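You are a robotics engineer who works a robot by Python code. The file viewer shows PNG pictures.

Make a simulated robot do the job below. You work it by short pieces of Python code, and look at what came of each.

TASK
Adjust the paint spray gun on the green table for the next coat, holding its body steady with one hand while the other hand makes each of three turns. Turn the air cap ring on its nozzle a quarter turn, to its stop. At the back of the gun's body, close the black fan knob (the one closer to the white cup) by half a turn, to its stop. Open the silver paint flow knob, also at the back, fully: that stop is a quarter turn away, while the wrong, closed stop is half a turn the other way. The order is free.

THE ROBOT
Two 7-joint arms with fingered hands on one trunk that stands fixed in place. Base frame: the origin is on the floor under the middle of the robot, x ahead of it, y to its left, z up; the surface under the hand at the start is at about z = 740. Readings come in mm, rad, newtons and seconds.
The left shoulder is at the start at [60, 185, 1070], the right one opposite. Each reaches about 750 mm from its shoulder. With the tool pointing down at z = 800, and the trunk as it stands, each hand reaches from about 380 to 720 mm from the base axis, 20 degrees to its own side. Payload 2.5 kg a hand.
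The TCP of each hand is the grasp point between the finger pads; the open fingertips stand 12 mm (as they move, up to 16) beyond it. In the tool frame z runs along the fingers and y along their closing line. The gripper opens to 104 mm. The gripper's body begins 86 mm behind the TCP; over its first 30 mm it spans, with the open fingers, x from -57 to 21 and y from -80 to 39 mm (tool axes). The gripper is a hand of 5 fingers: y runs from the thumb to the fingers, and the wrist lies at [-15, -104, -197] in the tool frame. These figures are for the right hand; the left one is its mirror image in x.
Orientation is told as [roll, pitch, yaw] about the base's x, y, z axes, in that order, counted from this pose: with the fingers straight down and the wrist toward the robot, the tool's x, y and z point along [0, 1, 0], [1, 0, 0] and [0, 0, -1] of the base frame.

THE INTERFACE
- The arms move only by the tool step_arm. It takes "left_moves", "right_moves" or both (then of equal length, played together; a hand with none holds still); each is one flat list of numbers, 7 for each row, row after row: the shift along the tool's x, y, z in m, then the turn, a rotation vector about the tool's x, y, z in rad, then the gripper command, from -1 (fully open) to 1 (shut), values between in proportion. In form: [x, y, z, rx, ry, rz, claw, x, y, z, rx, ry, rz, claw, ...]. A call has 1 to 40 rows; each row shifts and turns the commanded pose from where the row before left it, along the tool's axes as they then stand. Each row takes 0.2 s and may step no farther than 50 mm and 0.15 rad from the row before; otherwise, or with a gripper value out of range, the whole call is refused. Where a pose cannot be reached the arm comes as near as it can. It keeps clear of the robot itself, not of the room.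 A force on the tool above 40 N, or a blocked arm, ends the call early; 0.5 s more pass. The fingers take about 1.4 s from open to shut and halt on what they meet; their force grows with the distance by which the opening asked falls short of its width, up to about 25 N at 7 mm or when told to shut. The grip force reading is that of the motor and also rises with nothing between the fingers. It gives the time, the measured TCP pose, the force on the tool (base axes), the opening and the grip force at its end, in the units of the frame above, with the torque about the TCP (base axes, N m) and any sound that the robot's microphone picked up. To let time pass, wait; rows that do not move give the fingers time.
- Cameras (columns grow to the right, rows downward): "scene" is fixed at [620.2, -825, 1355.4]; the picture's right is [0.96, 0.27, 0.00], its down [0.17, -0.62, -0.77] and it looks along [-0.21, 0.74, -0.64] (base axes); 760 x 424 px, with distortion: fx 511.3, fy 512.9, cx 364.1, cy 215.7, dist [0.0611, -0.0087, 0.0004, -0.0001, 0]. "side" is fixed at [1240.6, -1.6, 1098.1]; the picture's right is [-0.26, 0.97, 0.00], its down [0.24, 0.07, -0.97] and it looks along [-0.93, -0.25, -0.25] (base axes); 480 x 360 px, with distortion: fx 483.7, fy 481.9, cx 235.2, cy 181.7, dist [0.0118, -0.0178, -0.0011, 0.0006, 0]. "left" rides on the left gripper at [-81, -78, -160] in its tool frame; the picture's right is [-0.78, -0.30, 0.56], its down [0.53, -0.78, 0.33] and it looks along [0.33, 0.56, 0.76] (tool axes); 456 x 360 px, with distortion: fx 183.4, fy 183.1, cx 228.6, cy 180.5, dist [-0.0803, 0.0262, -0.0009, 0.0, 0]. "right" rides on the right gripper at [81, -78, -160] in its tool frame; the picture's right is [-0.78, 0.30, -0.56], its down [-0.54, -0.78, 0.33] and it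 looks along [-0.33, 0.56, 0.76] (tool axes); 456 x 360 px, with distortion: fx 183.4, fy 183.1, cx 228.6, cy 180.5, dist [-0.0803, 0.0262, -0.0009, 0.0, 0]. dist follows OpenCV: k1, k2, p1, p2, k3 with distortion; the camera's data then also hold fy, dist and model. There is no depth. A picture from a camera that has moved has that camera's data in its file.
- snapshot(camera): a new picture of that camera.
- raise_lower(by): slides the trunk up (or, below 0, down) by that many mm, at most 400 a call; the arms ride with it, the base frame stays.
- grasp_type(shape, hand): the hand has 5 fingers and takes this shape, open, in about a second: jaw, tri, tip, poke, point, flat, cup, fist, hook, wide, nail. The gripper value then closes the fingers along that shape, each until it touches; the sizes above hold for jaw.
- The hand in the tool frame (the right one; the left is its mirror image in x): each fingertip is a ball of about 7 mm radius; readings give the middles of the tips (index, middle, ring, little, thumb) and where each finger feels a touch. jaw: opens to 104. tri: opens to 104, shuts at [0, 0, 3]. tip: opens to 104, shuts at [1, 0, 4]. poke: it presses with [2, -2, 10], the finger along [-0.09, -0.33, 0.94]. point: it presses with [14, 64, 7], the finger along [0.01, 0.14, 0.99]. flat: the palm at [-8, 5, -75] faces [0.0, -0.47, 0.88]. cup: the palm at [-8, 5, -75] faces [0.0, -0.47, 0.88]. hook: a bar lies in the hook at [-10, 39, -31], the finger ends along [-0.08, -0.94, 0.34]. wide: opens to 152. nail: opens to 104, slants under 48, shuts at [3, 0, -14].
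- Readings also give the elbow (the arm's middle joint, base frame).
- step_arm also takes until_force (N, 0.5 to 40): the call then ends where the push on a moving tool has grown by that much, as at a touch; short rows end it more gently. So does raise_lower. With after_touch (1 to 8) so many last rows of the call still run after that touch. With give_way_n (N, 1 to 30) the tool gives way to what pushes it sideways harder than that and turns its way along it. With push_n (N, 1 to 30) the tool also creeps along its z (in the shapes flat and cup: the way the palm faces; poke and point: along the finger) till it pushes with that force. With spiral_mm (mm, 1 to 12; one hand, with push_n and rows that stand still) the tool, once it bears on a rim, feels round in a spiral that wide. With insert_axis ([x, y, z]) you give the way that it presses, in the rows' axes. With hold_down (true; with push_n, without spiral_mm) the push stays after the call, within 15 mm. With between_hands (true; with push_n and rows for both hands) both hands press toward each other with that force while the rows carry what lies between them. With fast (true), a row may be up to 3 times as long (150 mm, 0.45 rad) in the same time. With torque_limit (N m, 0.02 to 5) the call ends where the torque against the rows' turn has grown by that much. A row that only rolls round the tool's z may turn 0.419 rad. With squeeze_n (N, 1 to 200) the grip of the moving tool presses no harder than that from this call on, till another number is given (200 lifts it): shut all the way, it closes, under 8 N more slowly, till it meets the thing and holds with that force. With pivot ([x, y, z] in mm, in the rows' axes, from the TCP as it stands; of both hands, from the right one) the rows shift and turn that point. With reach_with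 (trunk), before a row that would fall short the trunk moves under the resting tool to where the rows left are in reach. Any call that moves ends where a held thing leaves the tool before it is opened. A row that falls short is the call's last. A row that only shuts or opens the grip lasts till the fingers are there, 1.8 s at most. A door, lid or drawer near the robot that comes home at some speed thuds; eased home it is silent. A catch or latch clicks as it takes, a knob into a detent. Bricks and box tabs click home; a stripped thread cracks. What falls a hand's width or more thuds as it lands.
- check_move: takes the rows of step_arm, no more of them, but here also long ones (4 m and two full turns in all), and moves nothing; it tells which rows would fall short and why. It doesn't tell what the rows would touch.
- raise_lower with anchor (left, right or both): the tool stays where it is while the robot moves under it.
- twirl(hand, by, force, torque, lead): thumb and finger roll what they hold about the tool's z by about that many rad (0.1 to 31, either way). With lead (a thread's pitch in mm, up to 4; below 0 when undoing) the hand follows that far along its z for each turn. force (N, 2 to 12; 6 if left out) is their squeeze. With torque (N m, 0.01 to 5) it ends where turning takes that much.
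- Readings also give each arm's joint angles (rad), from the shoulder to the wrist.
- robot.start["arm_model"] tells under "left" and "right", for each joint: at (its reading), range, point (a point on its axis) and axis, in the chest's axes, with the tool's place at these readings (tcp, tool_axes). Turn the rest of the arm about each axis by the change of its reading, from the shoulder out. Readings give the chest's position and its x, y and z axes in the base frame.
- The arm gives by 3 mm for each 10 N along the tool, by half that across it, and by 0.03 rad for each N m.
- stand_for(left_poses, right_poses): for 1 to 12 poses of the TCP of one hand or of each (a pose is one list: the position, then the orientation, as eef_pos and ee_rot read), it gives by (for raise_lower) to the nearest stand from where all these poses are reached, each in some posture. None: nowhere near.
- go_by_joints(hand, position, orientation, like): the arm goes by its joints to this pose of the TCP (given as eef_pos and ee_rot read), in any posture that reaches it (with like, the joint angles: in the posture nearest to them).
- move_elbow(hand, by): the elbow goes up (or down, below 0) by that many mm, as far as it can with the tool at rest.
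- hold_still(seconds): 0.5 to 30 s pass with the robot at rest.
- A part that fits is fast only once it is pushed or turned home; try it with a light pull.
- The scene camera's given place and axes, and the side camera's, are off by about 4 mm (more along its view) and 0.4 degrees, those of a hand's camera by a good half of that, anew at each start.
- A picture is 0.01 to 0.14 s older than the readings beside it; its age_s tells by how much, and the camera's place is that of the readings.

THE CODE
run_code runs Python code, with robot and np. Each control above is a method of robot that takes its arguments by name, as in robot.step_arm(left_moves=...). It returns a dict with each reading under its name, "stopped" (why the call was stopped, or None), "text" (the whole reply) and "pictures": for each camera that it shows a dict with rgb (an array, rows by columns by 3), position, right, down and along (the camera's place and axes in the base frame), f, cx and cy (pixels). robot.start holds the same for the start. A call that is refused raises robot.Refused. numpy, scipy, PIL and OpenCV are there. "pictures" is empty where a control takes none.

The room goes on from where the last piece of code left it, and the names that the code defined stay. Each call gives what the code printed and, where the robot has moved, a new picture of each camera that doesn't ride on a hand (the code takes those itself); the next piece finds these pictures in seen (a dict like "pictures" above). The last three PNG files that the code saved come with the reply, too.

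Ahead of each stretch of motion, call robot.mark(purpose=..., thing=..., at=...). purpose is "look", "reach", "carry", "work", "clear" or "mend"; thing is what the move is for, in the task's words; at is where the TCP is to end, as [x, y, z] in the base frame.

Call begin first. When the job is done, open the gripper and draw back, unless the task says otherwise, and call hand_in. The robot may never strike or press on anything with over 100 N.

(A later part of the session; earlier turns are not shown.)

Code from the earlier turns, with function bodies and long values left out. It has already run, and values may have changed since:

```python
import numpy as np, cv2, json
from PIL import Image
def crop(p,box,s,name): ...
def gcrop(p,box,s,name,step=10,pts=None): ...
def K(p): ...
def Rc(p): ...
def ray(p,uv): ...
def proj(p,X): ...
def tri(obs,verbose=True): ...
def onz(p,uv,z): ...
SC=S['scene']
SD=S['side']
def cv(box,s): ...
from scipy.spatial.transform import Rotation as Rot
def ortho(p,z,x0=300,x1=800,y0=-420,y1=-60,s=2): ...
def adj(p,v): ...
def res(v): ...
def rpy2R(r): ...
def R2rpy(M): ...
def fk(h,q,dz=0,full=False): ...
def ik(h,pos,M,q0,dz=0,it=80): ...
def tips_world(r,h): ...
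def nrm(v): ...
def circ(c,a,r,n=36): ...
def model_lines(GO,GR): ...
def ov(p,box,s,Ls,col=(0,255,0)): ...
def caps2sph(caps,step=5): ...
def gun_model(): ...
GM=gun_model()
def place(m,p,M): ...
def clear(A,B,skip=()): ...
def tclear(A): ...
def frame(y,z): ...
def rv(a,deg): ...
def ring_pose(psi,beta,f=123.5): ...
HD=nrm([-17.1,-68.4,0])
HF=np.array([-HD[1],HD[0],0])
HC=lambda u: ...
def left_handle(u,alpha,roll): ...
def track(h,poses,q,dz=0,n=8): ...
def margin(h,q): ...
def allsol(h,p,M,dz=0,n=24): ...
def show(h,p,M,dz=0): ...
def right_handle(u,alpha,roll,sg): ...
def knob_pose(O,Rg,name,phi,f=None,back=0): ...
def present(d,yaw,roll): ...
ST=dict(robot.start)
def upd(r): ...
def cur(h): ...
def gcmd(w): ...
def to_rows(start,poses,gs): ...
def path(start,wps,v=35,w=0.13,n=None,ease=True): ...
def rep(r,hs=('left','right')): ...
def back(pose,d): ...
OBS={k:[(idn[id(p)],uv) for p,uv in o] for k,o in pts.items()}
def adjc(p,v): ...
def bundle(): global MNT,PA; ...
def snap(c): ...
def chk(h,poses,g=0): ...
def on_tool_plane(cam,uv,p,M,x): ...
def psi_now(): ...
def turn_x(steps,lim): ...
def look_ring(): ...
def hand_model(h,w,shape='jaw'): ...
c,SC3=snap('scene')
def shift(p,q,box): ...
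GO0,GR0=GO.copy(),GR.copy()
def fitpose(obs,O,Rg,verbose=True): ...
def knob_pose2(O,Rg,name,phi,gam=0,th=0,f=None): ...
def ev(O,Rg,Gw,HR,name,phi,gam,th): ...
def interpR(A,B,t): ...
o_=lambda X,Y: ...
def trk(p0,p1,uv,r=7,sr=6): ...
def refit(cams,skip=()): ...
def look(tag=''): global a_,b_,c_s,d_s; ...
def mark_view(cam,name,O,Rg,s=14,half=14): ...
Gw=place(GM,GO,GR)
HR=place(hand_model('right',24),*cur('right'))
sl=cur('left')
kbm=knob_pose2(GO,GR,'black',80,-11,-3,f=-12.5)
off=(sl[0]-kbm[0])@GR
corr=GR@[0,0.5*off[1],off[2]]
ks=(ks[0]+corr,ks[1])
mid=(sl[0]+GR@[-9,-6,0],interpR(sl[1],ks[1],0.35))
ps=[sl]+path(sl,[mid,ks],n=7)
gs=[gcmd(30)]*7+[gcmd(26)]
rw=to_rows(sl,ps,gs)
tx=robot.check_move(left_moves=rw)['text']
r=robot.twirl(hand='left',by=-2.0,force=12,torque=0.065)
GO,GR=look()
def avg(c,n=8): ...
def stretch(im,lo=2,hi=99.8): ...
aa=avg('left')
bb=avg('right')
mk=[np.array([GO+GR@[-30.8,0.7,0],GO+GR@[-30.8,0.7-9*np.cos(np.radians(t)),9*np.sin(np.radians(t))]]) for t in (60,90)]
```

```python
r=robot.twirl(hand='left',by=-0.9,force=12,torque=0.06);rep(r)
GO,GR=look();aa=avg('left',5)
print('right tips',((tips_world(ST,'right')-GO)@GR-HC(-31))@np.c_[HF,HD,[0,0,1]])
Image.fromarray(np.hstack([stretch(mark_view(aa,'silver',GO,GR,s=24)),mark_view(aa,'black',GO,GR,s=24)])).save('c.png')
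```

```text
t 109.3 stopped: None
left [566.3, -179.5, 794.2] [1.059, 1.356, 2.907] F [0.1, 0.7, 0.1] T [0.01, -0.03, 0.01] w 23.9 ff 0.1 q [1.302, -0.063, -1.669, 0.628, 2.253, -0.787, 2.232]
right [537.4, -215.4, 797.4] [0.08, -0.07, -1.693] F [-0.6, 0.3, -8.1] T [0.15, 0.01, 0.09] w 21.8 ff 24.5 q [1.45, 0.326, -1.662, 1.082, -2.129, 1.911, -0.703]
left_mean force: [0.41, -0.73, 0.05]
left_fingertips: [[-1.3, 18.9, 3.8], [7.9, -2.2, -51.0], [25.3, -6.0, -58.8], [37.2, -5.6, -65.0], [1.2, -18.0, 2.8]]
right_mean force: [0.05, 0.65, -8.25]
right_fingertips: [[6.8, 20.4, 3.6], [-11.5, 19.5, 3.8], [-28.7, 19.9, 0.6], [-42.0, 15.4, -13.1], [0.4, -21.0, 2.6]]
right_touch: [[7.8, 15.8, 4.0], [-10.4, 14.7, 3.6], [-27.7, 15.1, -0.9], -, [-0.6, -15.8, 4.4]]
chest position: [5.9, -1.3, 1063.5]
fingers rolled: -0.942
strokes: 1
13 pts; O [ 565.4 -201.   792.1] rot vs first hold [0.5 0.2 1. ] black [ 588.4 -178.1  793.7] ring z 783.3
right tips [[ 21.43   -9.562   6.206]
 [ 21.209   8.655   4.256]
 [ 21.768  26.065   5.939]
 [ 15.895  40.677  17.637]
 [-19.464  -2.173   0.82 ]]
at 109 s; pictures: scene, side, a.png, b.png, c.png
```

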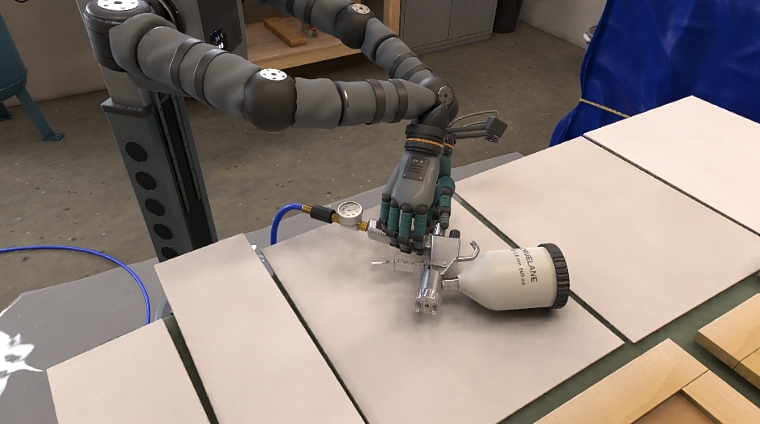

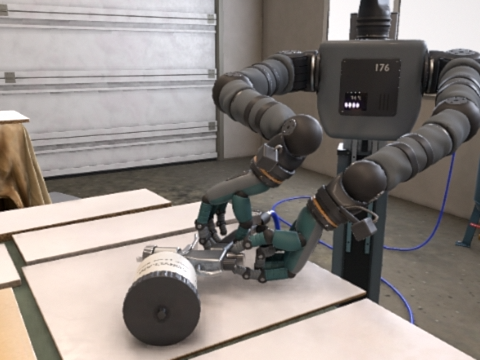

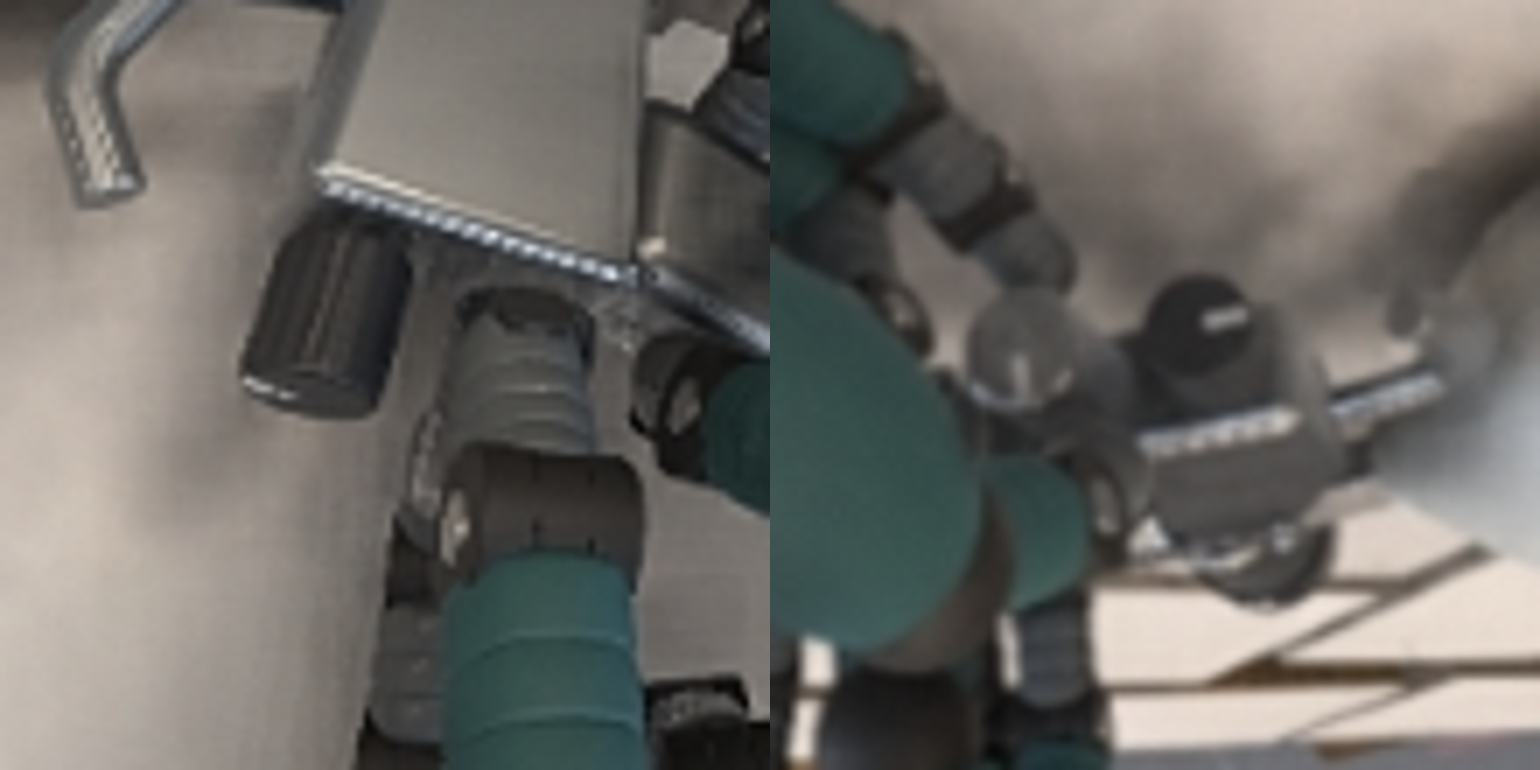

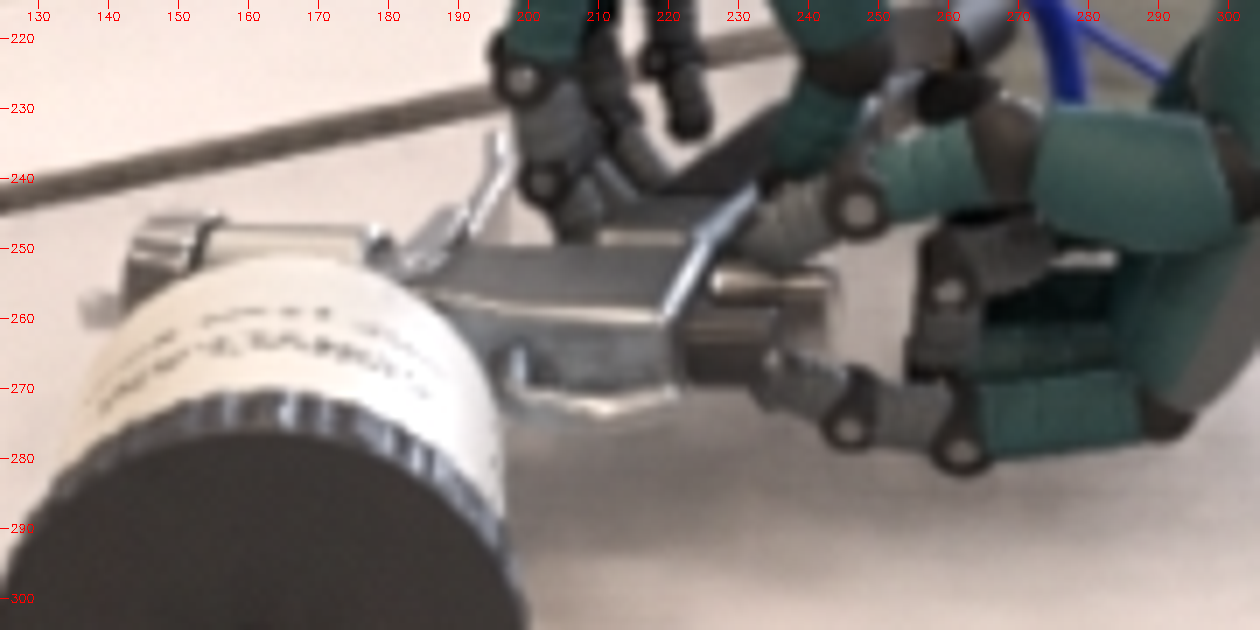

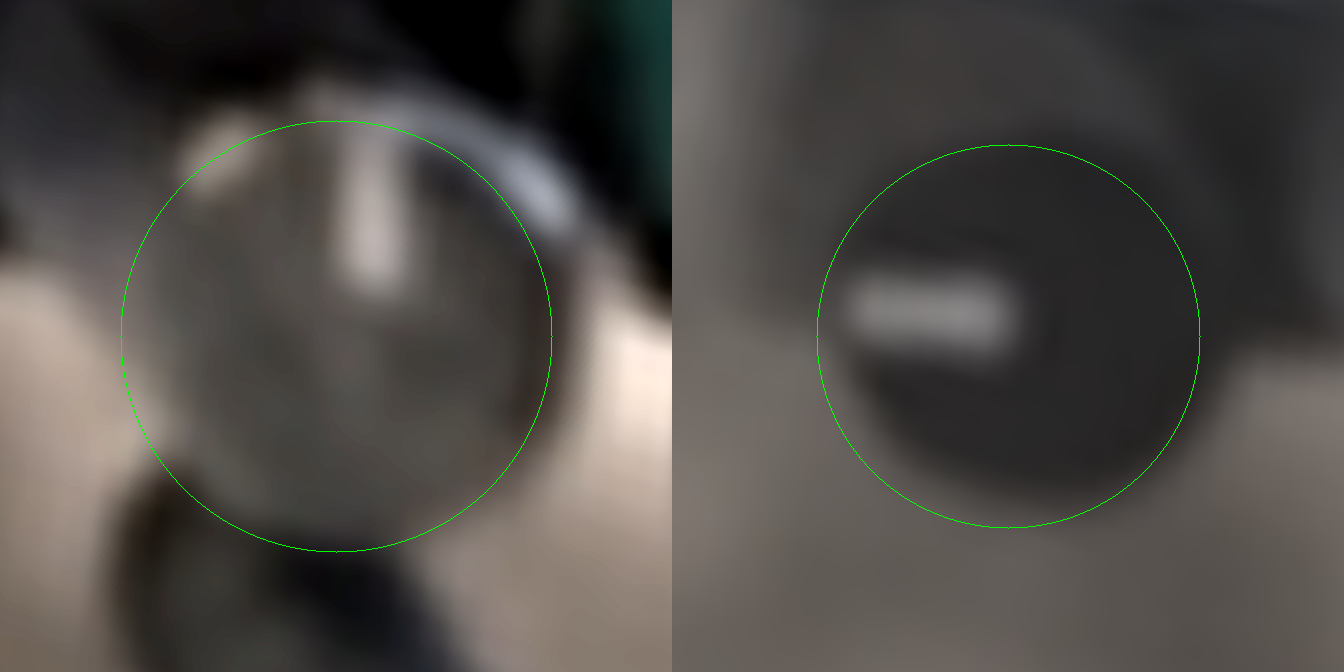

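```python
Gw=place(GM,GO,GR);sr=cur('right');sl=cur('left');HR=place(hand_model('right',24),*sr)
Q=GR0@GR.T;dn=(GO0+Q@(sr[0]-GO),Q@sr[1]);print(dn[0],R2rpy(dn[1]),np.degrees(Rot.from_matrix(Q).as_rotvec()))
endL=(np.array([480,-10,865.]),rv(sl[1][:,2],35)@sl[1])
pL=[sl]+path(sl,[(sl[0]+GR@[-32,0,1],sl[1]),(np.array([535,-85,818.]),interpR(sl[1],endL[1],0.3)),endL],n=11)
gL=[gcmd(32)]*5+list(np.linspace(gcmd(32),gcmd(70),7))
for q,g in zip(pL,gL):
    H=place(hand_model('left',52*(1-g),'tip'),*q);print(q[0].round(),tclear(H),clear(H,HR)[0],clear(H,Gw)[0])
rL=to_rows(sl,pL,gL)
pR=path(sr,[dn,(dn[0]+[0,0,-2],dn[1])],n=8);rR=to_rows(sr,pR,[1]*8)
HD_=place(hand_model('right',45),*dn);print('right down',tclear(HD_),clear(HD_,place(GM,GO0,GR0)),clear(HD_,place(hand_model('left',70,'tip'),*endL))[0])
t1=robot.check_move(left_moves=rL)['text'];t2=robot.check_move(right_moves=rR)['text'];print(t1,t2)
if t1.startswith('every row'):
    robot.mark(purpose='clear',thing='the silver paint flow knob',at=endL[0].tolist())
    r=robot.step_arm(left_moves=rL);rep(r)
    t2=robot.check_move(right_moves=rR)['text'];print(t2)
    if t2.startswith('every row'):
        robot.mark(purpose='carry',thing='the spray gun: lay it back on the table',at=dn[0].round(1).tolist())
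        r=robot.step_arm(right_moves=rR,until_force=8);rep(r,['right'])
        b_,_=snap('right');d_s,SDn=snap('side');c_s,SCn=snap('scene');Ls=model_lines(GO0,GR0)
        Image.fromarray(np.hstack([ov(c_s,(300,200,485,322),5,Ls),ov(d_s,(120,208,290,330),5,Ls)])).save('a.png')
        Image.fromarray(ov(b_,(120,110,290,280),6,[])).save('b.png')
```

```text
[ 537.357 -215.359  783.277] [ 0.17  -0.213 -1.679] [-8.713 -4.115  1.541]
[ 566. -180.  794.] (9, 'f0') ('thumb', (13, 'thumb')) ('silver', (6, 'f0'))
[ 566. -167.  795.] (10, 'f0') ('thumb', (17, 'thumb')) ('silver', (7, 'f0'))
[ 564. -150.  797.] (12, 'f0') ('thumb', (23, 'thumb')) ('silver', (16, 'f0'))
[ 559. -131.  801.] (15, 'f0') ('thumb', (31, 'thumb')) ('silver', (32, 'f0'))
[ 549. -111.  808.] (22, 'f0') ('thumb', (45, 'thumb')) ('silver', (52, 'f0'))
[538. -90. 816.] (30, 'f0') ('thumb', (62, 'thumb')) ('silver', (74, 'f0'))
[527. -72. 824.] (38, 'f0') ('wrist', (61, 'thumb')) ('silver', (95, 'f0'))
[516. -54. 833.] (47, 'f0') ('wrist', (63, 'thumb')) ('silver', (116, 'f0'))
[505. -39. 843.] (56, 'f0') ('wrist', (67, 'thumb')) ('silver', (134, 'f0'))
[495. -26. 851.] (65, 'f0') ('wrist', (72, 'thumb')) ('silver', (150, 'f0'))
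[487. -17. 859.] (71, 'f0') ('wrist', (75, 'thumb')) ('silver', (163, 'f0'))
[480. -10. 865.] (75, 'f0') ('wrist', (78, 'thumb')) ('regknob', (172, 'f0'))
right down (22, 'thumb') [('silver', (7, 'thumb')), ('handle', (7, 'thumb')), ('trigger', (8, 'f0')), ('block', (10, 'f0'))] ('thumb', (32, 'wrist'))
every row is in reach
left fingertips at the last pose, as now bent (base frame): [[488.0, -9.0, 847.0], [457.0, 37.0, 869.0], [439.0, 41.0, 866.0], [427.0, 45.0, 862.0], [472.0, -16.0, 880.0]] every row is in reach
right fingertips at the last pose, as now bent (base frame): [[542.0, -235.0, 783.0], [525.0, -234.0, 780.0], [507.0, -232.0, 781.0], [492.0, -223.0, 791.0], [540.0, -195.0, 775.0]]
t 112.5 stopped: None
left [479.9, -5.4, 867.7] [-1.32, 1.138, 0.499] F [-0.5, -0.1, 0.0] T [0.01, -0.01, 0.01] w 68.9 ff 0.1 q [1.587, 0.845, -1.894, 1.986, 1.101, -0.421, 3.021]
right [537.1, -214.8, 797.4] [0.08, -0.071, -1.695] F [-0.6, 1.1, -7.6] T [0.17, -0.04, 0.08] w 22.2 ff 25.7 q [1.473, 0.33, -1.674, 1.089, -2.11, 1.916, -0.705]
left_fingertips: [[0.1, 42.2, 4.3], [9.0, -4.0, -47.4], [24.4, -6.7, -55.9], [35.9, -7.4, -61.9], [-0.2, -42.9, 3.5]]
right_fingertips: [[5.4, 19.5, 4.5], [-9.9, 19.9, 4.2], [-26.8, 19.0, 0.1], [-42.0, 15.4, -13.1], [0.4, -21.0, 2.6]]
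right_touch: [[6.0, 15.8, 3.6], [-9.5, 14.5, 3.8], [-27.4, 14.2, -0.8], -, [-0.5, -15.7, 4.0]]
left joints allow a turn about the tool's z of: [1.396, 0.0]
chest position: [5.7, -0.3, 1055.6]
every row is in reach
right fingertips at the last pose, as now bent (base frame): [[541.0, -235.0, 783.0], [526.0, -234.0, 781.0], [509.0, -231.0, 781.0], [492.0, -223.0, 791.0], [540.0, -195.0, 775.0]]
t 114.8 stopped: None
right [536.8, -213.5, 784.8] [0.175, -0.217, -1.681] F [-2.2, 2.1, -1.9] T [0.06, 0.06, 0.05] w 22.4 ff 25.3 q [1.494, 0.257, -1.871, 1.108, -2.11, 1.888, -0.567]
left_fingertips: [[0.1, 42.2, 4.3], [9.0, -4.0, -47.4], [24.4, -6.7, -55.9], [35.9, -7.4, -61.9], [-0.2, -42.9, 3.5]]
right_fingertips: [[5.4, 19.5, 4.5], [-10.5, 19.0, 3.7], [-28.9, 19.7, 0.7], [-42.0, 15.1, -11.6], [0.7, -21.3, 3.1]]
right_touch: [[5.6, 16.4, 2.9], [-9.6, 14.2, 2.8], [-27.3, 14.1, -0.6], [-43.5, 12.3, -7.0], [0.2, -16.0, 3.9]]
right joints allow a turn about the tool's z of: [0.524, -2.269]
chest position: [4.5, -0.2, 1056.4]
at 115 s; pictures: scene, side, a.png, b.png
```

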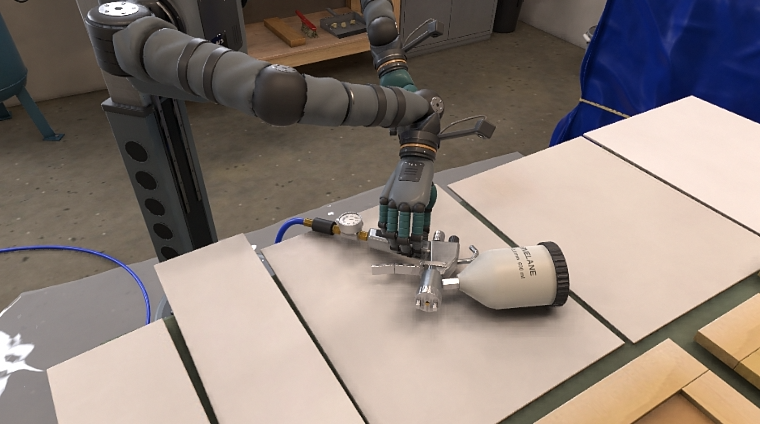

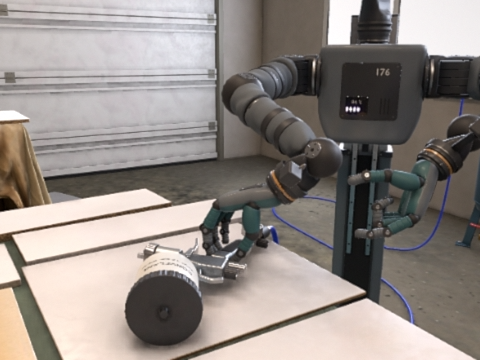

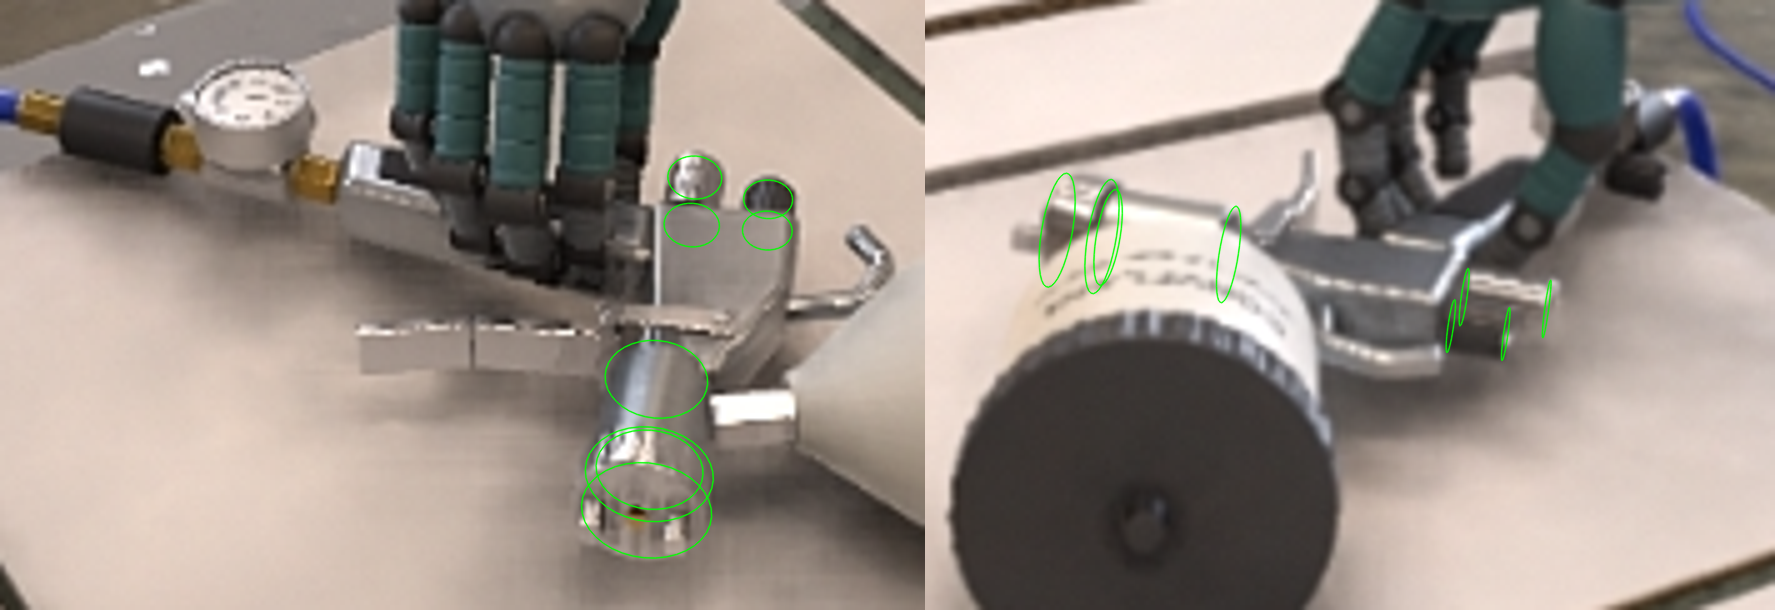

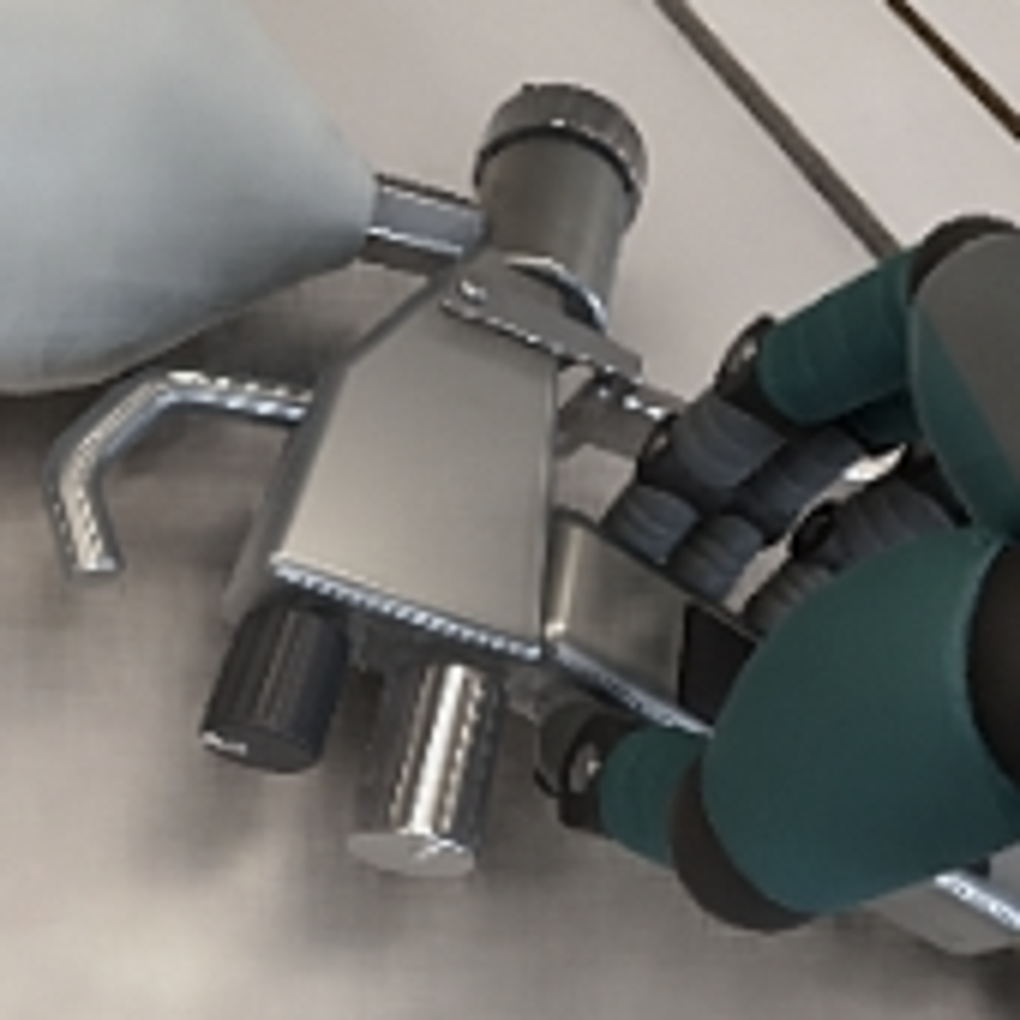

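```python
sr=cur('right');Gw=place(GM,GO0+[0,1,0],GR0);HLw=place(hand_model('left',70,'tip'),*cur('left'))
s1=(sr[0]+[0,0,-0.7],sr[1])
endR=(np.array([450,-310,910.]),rpy2R([0.0,-0.1,-0.9]))
ps=[s1,s1]+path(s1,[(s1[0]+[-3,0,42],s1[1]),(np.array([505,-250,872.]),interpR(sr[1],endR[1],0.4)),endR],n=11)
gs=[1,gcmd(40)]+[gcmd(40)]*3+list(np.linspace(gcmd(40),-1,8))
for q,g in list(zip(ps,gs))[1:]:
    H=place(hand_model('right',52*(1-g)),*q);print(q[0].round(),clear(H,Gw)[:2],clear(H,HLw)[0])
rw=to_rows(sr,ps,gs);tx=robot.check_move(right_moves=rw)['text'];print(tx)
if tx.startswith('every row'):
    robot.mark(purpose='clear',thing="the spray gun's body",at=endR[0].tolist())
    r=robot.step_arm(right_moves=rw);rep(r)
    bb=avg('right',4);aa=avg('left',5);dd=avg('side',4);cc=avg('scene',4)
    gcrop(cc,(395,215,505,330),9,'a.png');gcrop(dd,(125,215,285,300),8,'b.png')
    Image.fromarray(np.hstack([ov(aa,(0,0,456,360),2,model_lines(GO0,GR0)),ov(bb,(0,0,456,360),2,[])])).save('c.png')
```

```text
[ 537. -214.  784.] [('handle', (5, 'thumb')), ('silver', (8, 'thumb'))] ('thumb', (32, 'wrist'))
[ 536. -214.  800.] [('handle', (9, 'thumb')), ('silver', (13, 'thumb'))] ('thumb', (42, 'wrist'))
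[ 535. -214.  820.] [('handle', (22, 'thumb')), ('silver', (27, 'thumb'))] ('thumb', (56, 'wrist'))
[ 531. -216.  837.] [('handle', (35, 'thumb')), ('block', (43, 'thumb'))] ('thumb', (68, 'wrist'))
[ 522. -227.  852.] [('handle', (48, 'thumb')), ('block', (59, 'thumb'))] ('thumb', (88, 'wrist'))
[ 511. -243.  866.] [('handle', (61, 'thumb')), ('barrel', (75, 'f0'))] ('thumb', (115, 'wrist'))
[ 499. -256.  878.] [('handle', (75, 'thumb')), ('barrel', (87, 'f0'))] ('thumb', (142, 'wrist'))
[ 488. -269.  888.] [('handle', (88, 'thumb')), ('gauge', (93, 'thumb'))] ('thumb', (166, 'cam'))
[ 477. -282.  897.] [('gauge', (96, 'thumb')), ('handle', (101, 'thumb'))] ('thumb', (175, 'cam'))
[ 466. -293.  903.] [('gauge', (101, 'thumb')), ('trigger', (112, 'thumb'))] ('thumb', (186, 'cam'))
[ 457. -303.  907.] [('gauge', (105, 'thumb')), ('trigger', (120, 'thumb'))] ('thumb', (195, 'cam'))
[ 450. -310.  910.] [('gauge', (110, 'thumb')), ('ring', (126, 'f0'))] ('thumb', (203, 'cam'))
every row is in reach
right fingertips at the last pose, as now bent (base frame): [[467.0, -324.0, 905.0], [455.0, -333.0, 905.0], [441.0, -344.0, 907.0], [427.0, -348.0, 920.0], [439.0, -295.0, 902.0]]
t 119.5 stopped: None
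left [478.2, -7.9, 867.8] [-1.32, 1.137, 0.5] F [-0.7, 0.3, -0.6] T [-0.04, 0.0, -0.02] w 68.9 ff 0.1 q [1.576, 0.84, -1.899, 1.976, 1.091, -0.412, 3.023]
right [450.3, -311.0, 906.3] [0.002, -0.092, -0.905] F [-0.8, -0.6, 0.1] T [-0.01, 0.0, 0.02] w 97.2 ff 0.0 q [2.129, 1.065, -2.105, 2.068, -2.07, 1.621, -1.283]
left_fingertips: [[0.1, 42.2, 4.3], [9.0, -4.0, -47.4], [24.4, -6.7, -55.9], [35.9, -7.4, -61.9], [-0.2, -42.9, 3.5]]
right_fingertips: [[5.9, 58.7, 3.4], [-10.7, 59.0, 4.1], [-27.8, 60.3, 0.1], [-42.7, 57.6, -19.3], [-0.3, -59.6, 2.0]]
right joints allow a turn about the tool's z of: [4.712, -1.222]
chest position: [4.4, -1.1, 1061.6]
at 126 s; pictures: scene, side, a.png, b.png, c.png
```

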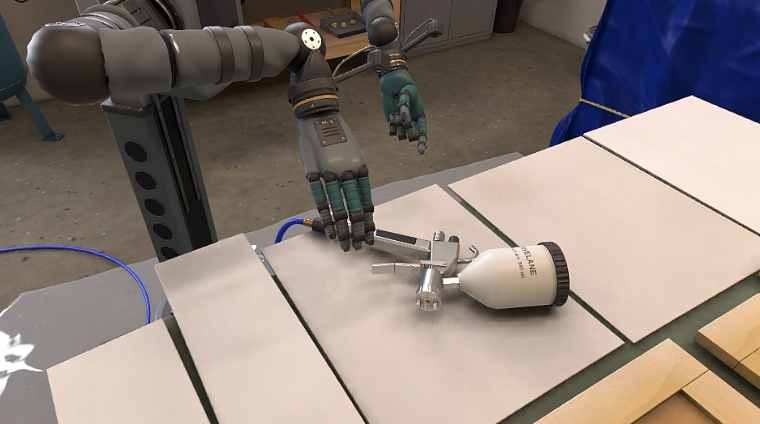

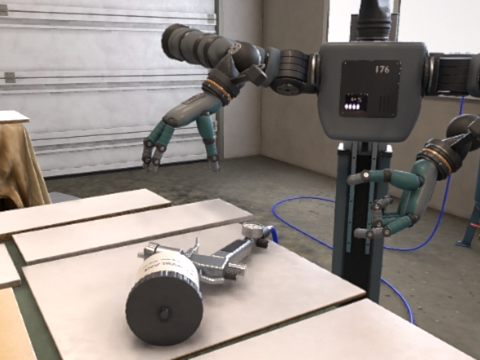

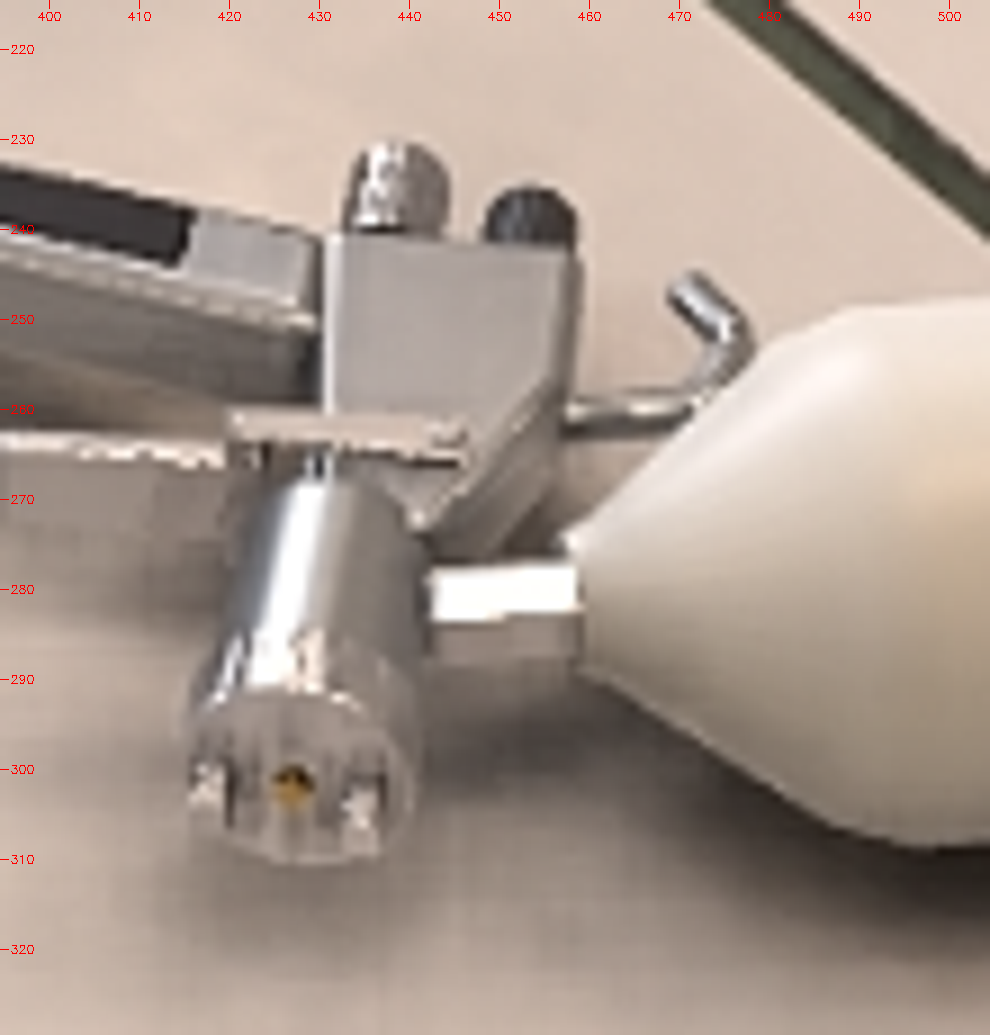

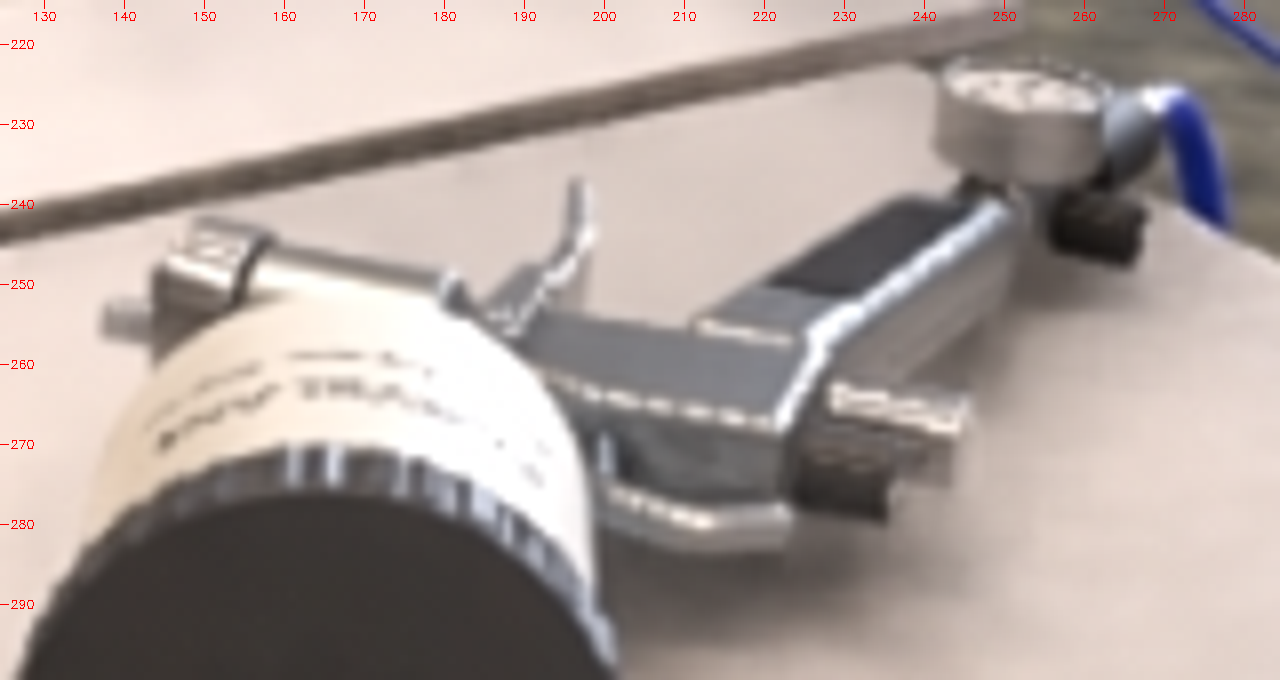

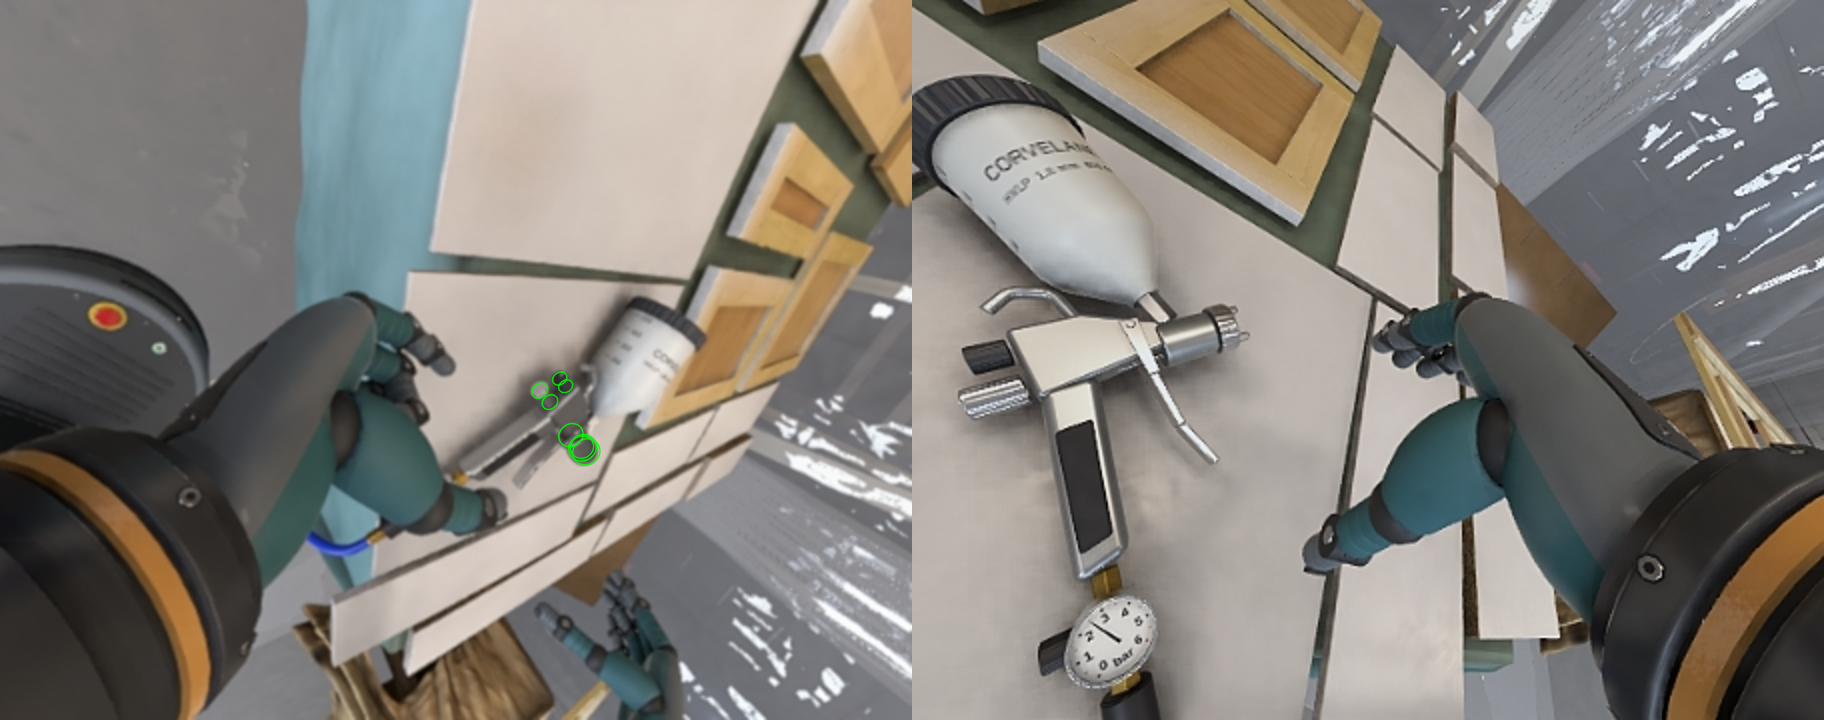

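```python
cc=avg('scene',3);dd=avg('side',3);aa=avg('left',6);bb=avg('right',2)
o=[]
for cam,p0,nm in [(cc,SC,'SC'),(dd,SD,'SD')]:
    for k in ['gauge','body_back_top','body_back_bot','pivot','hook_tip','trigger_tip','pad1','pad2','pad3','pad4']:
        for n,uv in OBS[k]:
            if n==nm:
                q,s=trk(p0,cam,uv)
                if s>0.85: o.append((cam,k,q))
GO,GR=fitpose(o,GO0,GR0,False);print(len(o),'shift',(GO-GO0).round(1),'rot',np.degrees(Rot.from_matrix(GR@GR0.T).as_rotvec()).round(1))
hn=lambda O,Rg:[np.array([O+Rg@[142,-7-16,0],O+Rg@[142,-7+16,0]])]
Image.fromarray(np.hstack([ov(adjc(SC3,MNT['scene']),(410,285,448,318),18,hn(GO0,GR0)),ov(cc,(410,285,448,318),18,hn(GO,GR))])).save('a.png')
Image.fromarray(np.hstack([stretch(mark_view(aa,'silver',GO,GR,s=16,half=18)),stretch(mark_view(aa,'black',GO,GR,s=16,half=18))])).save('b.png')
Image.fromarray(ov(bb,(135,140,185,185),16,[np.array([GO+GR@[142,-7-12.6,0],GO+GR@[142,-7+12.6,0]])])).save('c.png')
```

```text
11 shift [ 0.4  2.6 -0.1] rot [-0.4  0.3 -0.8]
at 133 s; pictures: a.png, b.png, c.png
```

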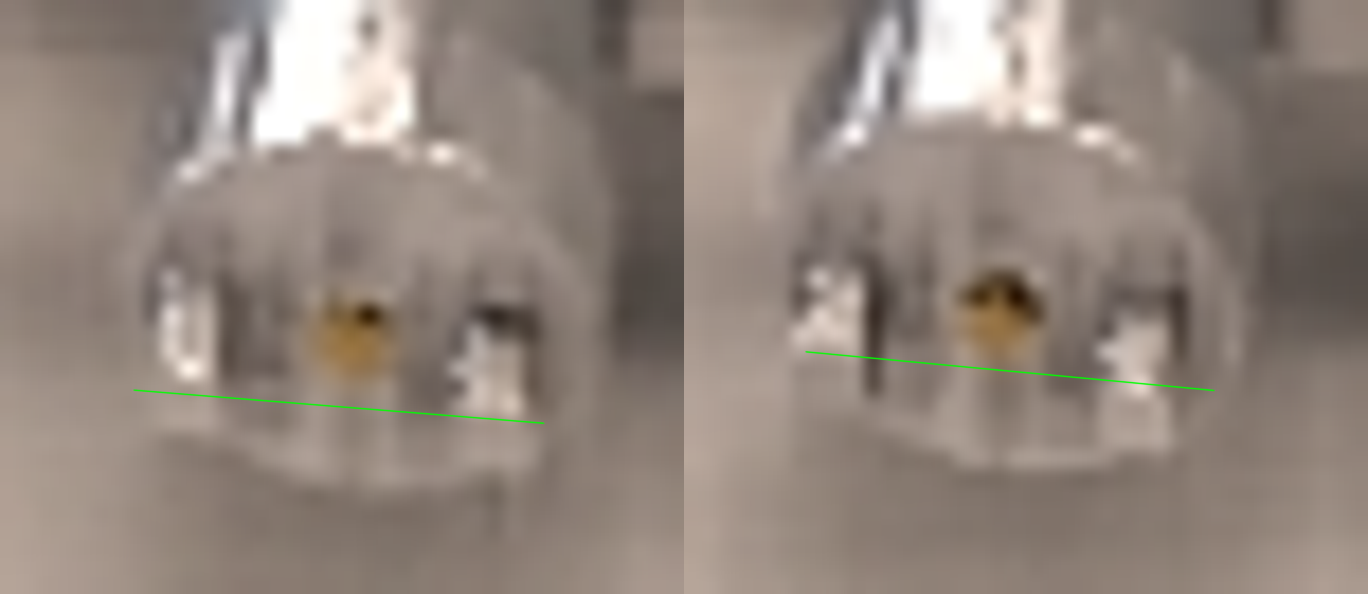

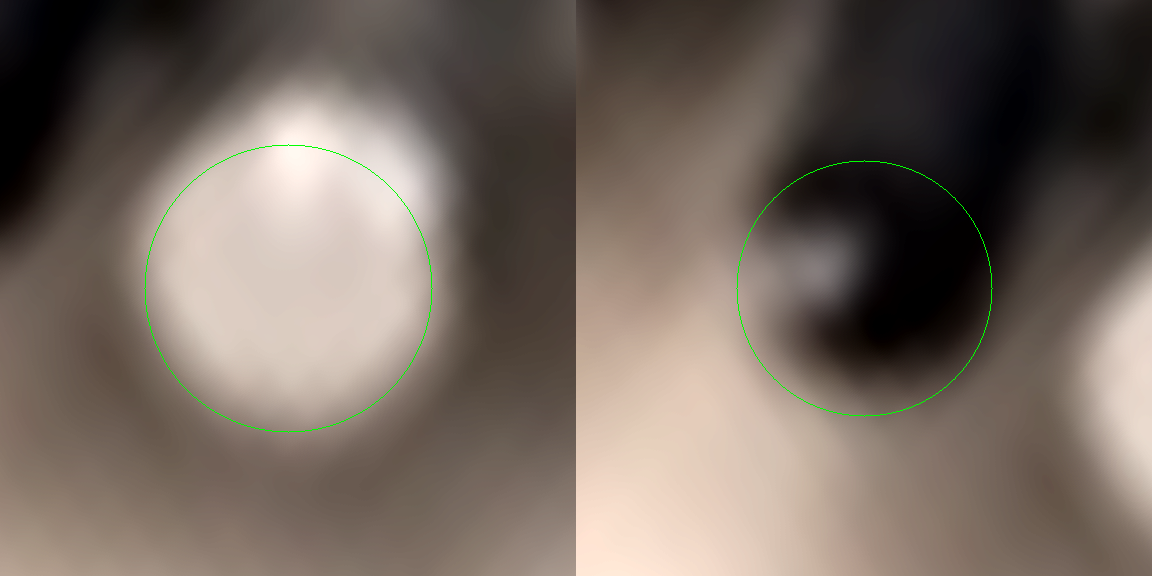

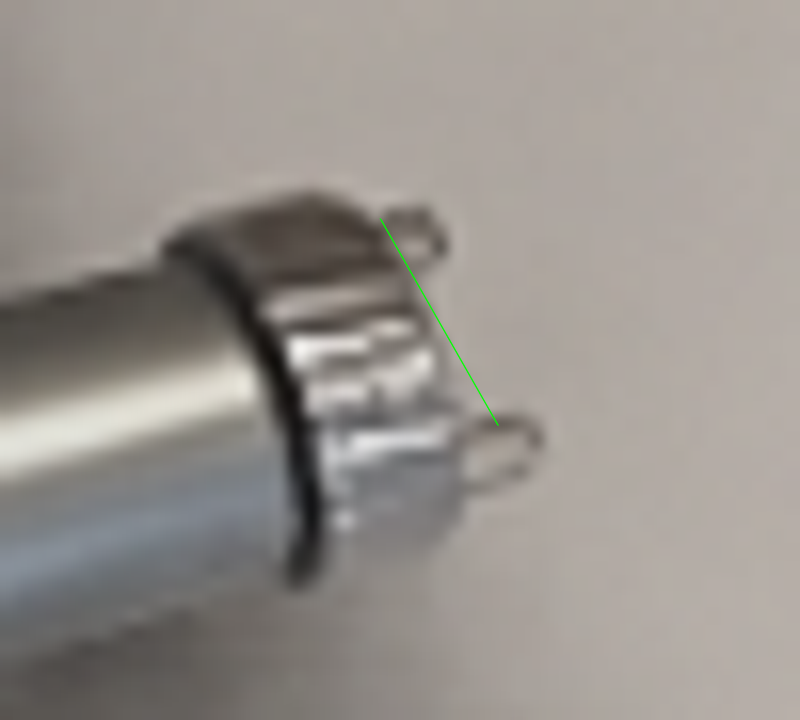

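Request:
hand_in()

```text
Handed in.
```

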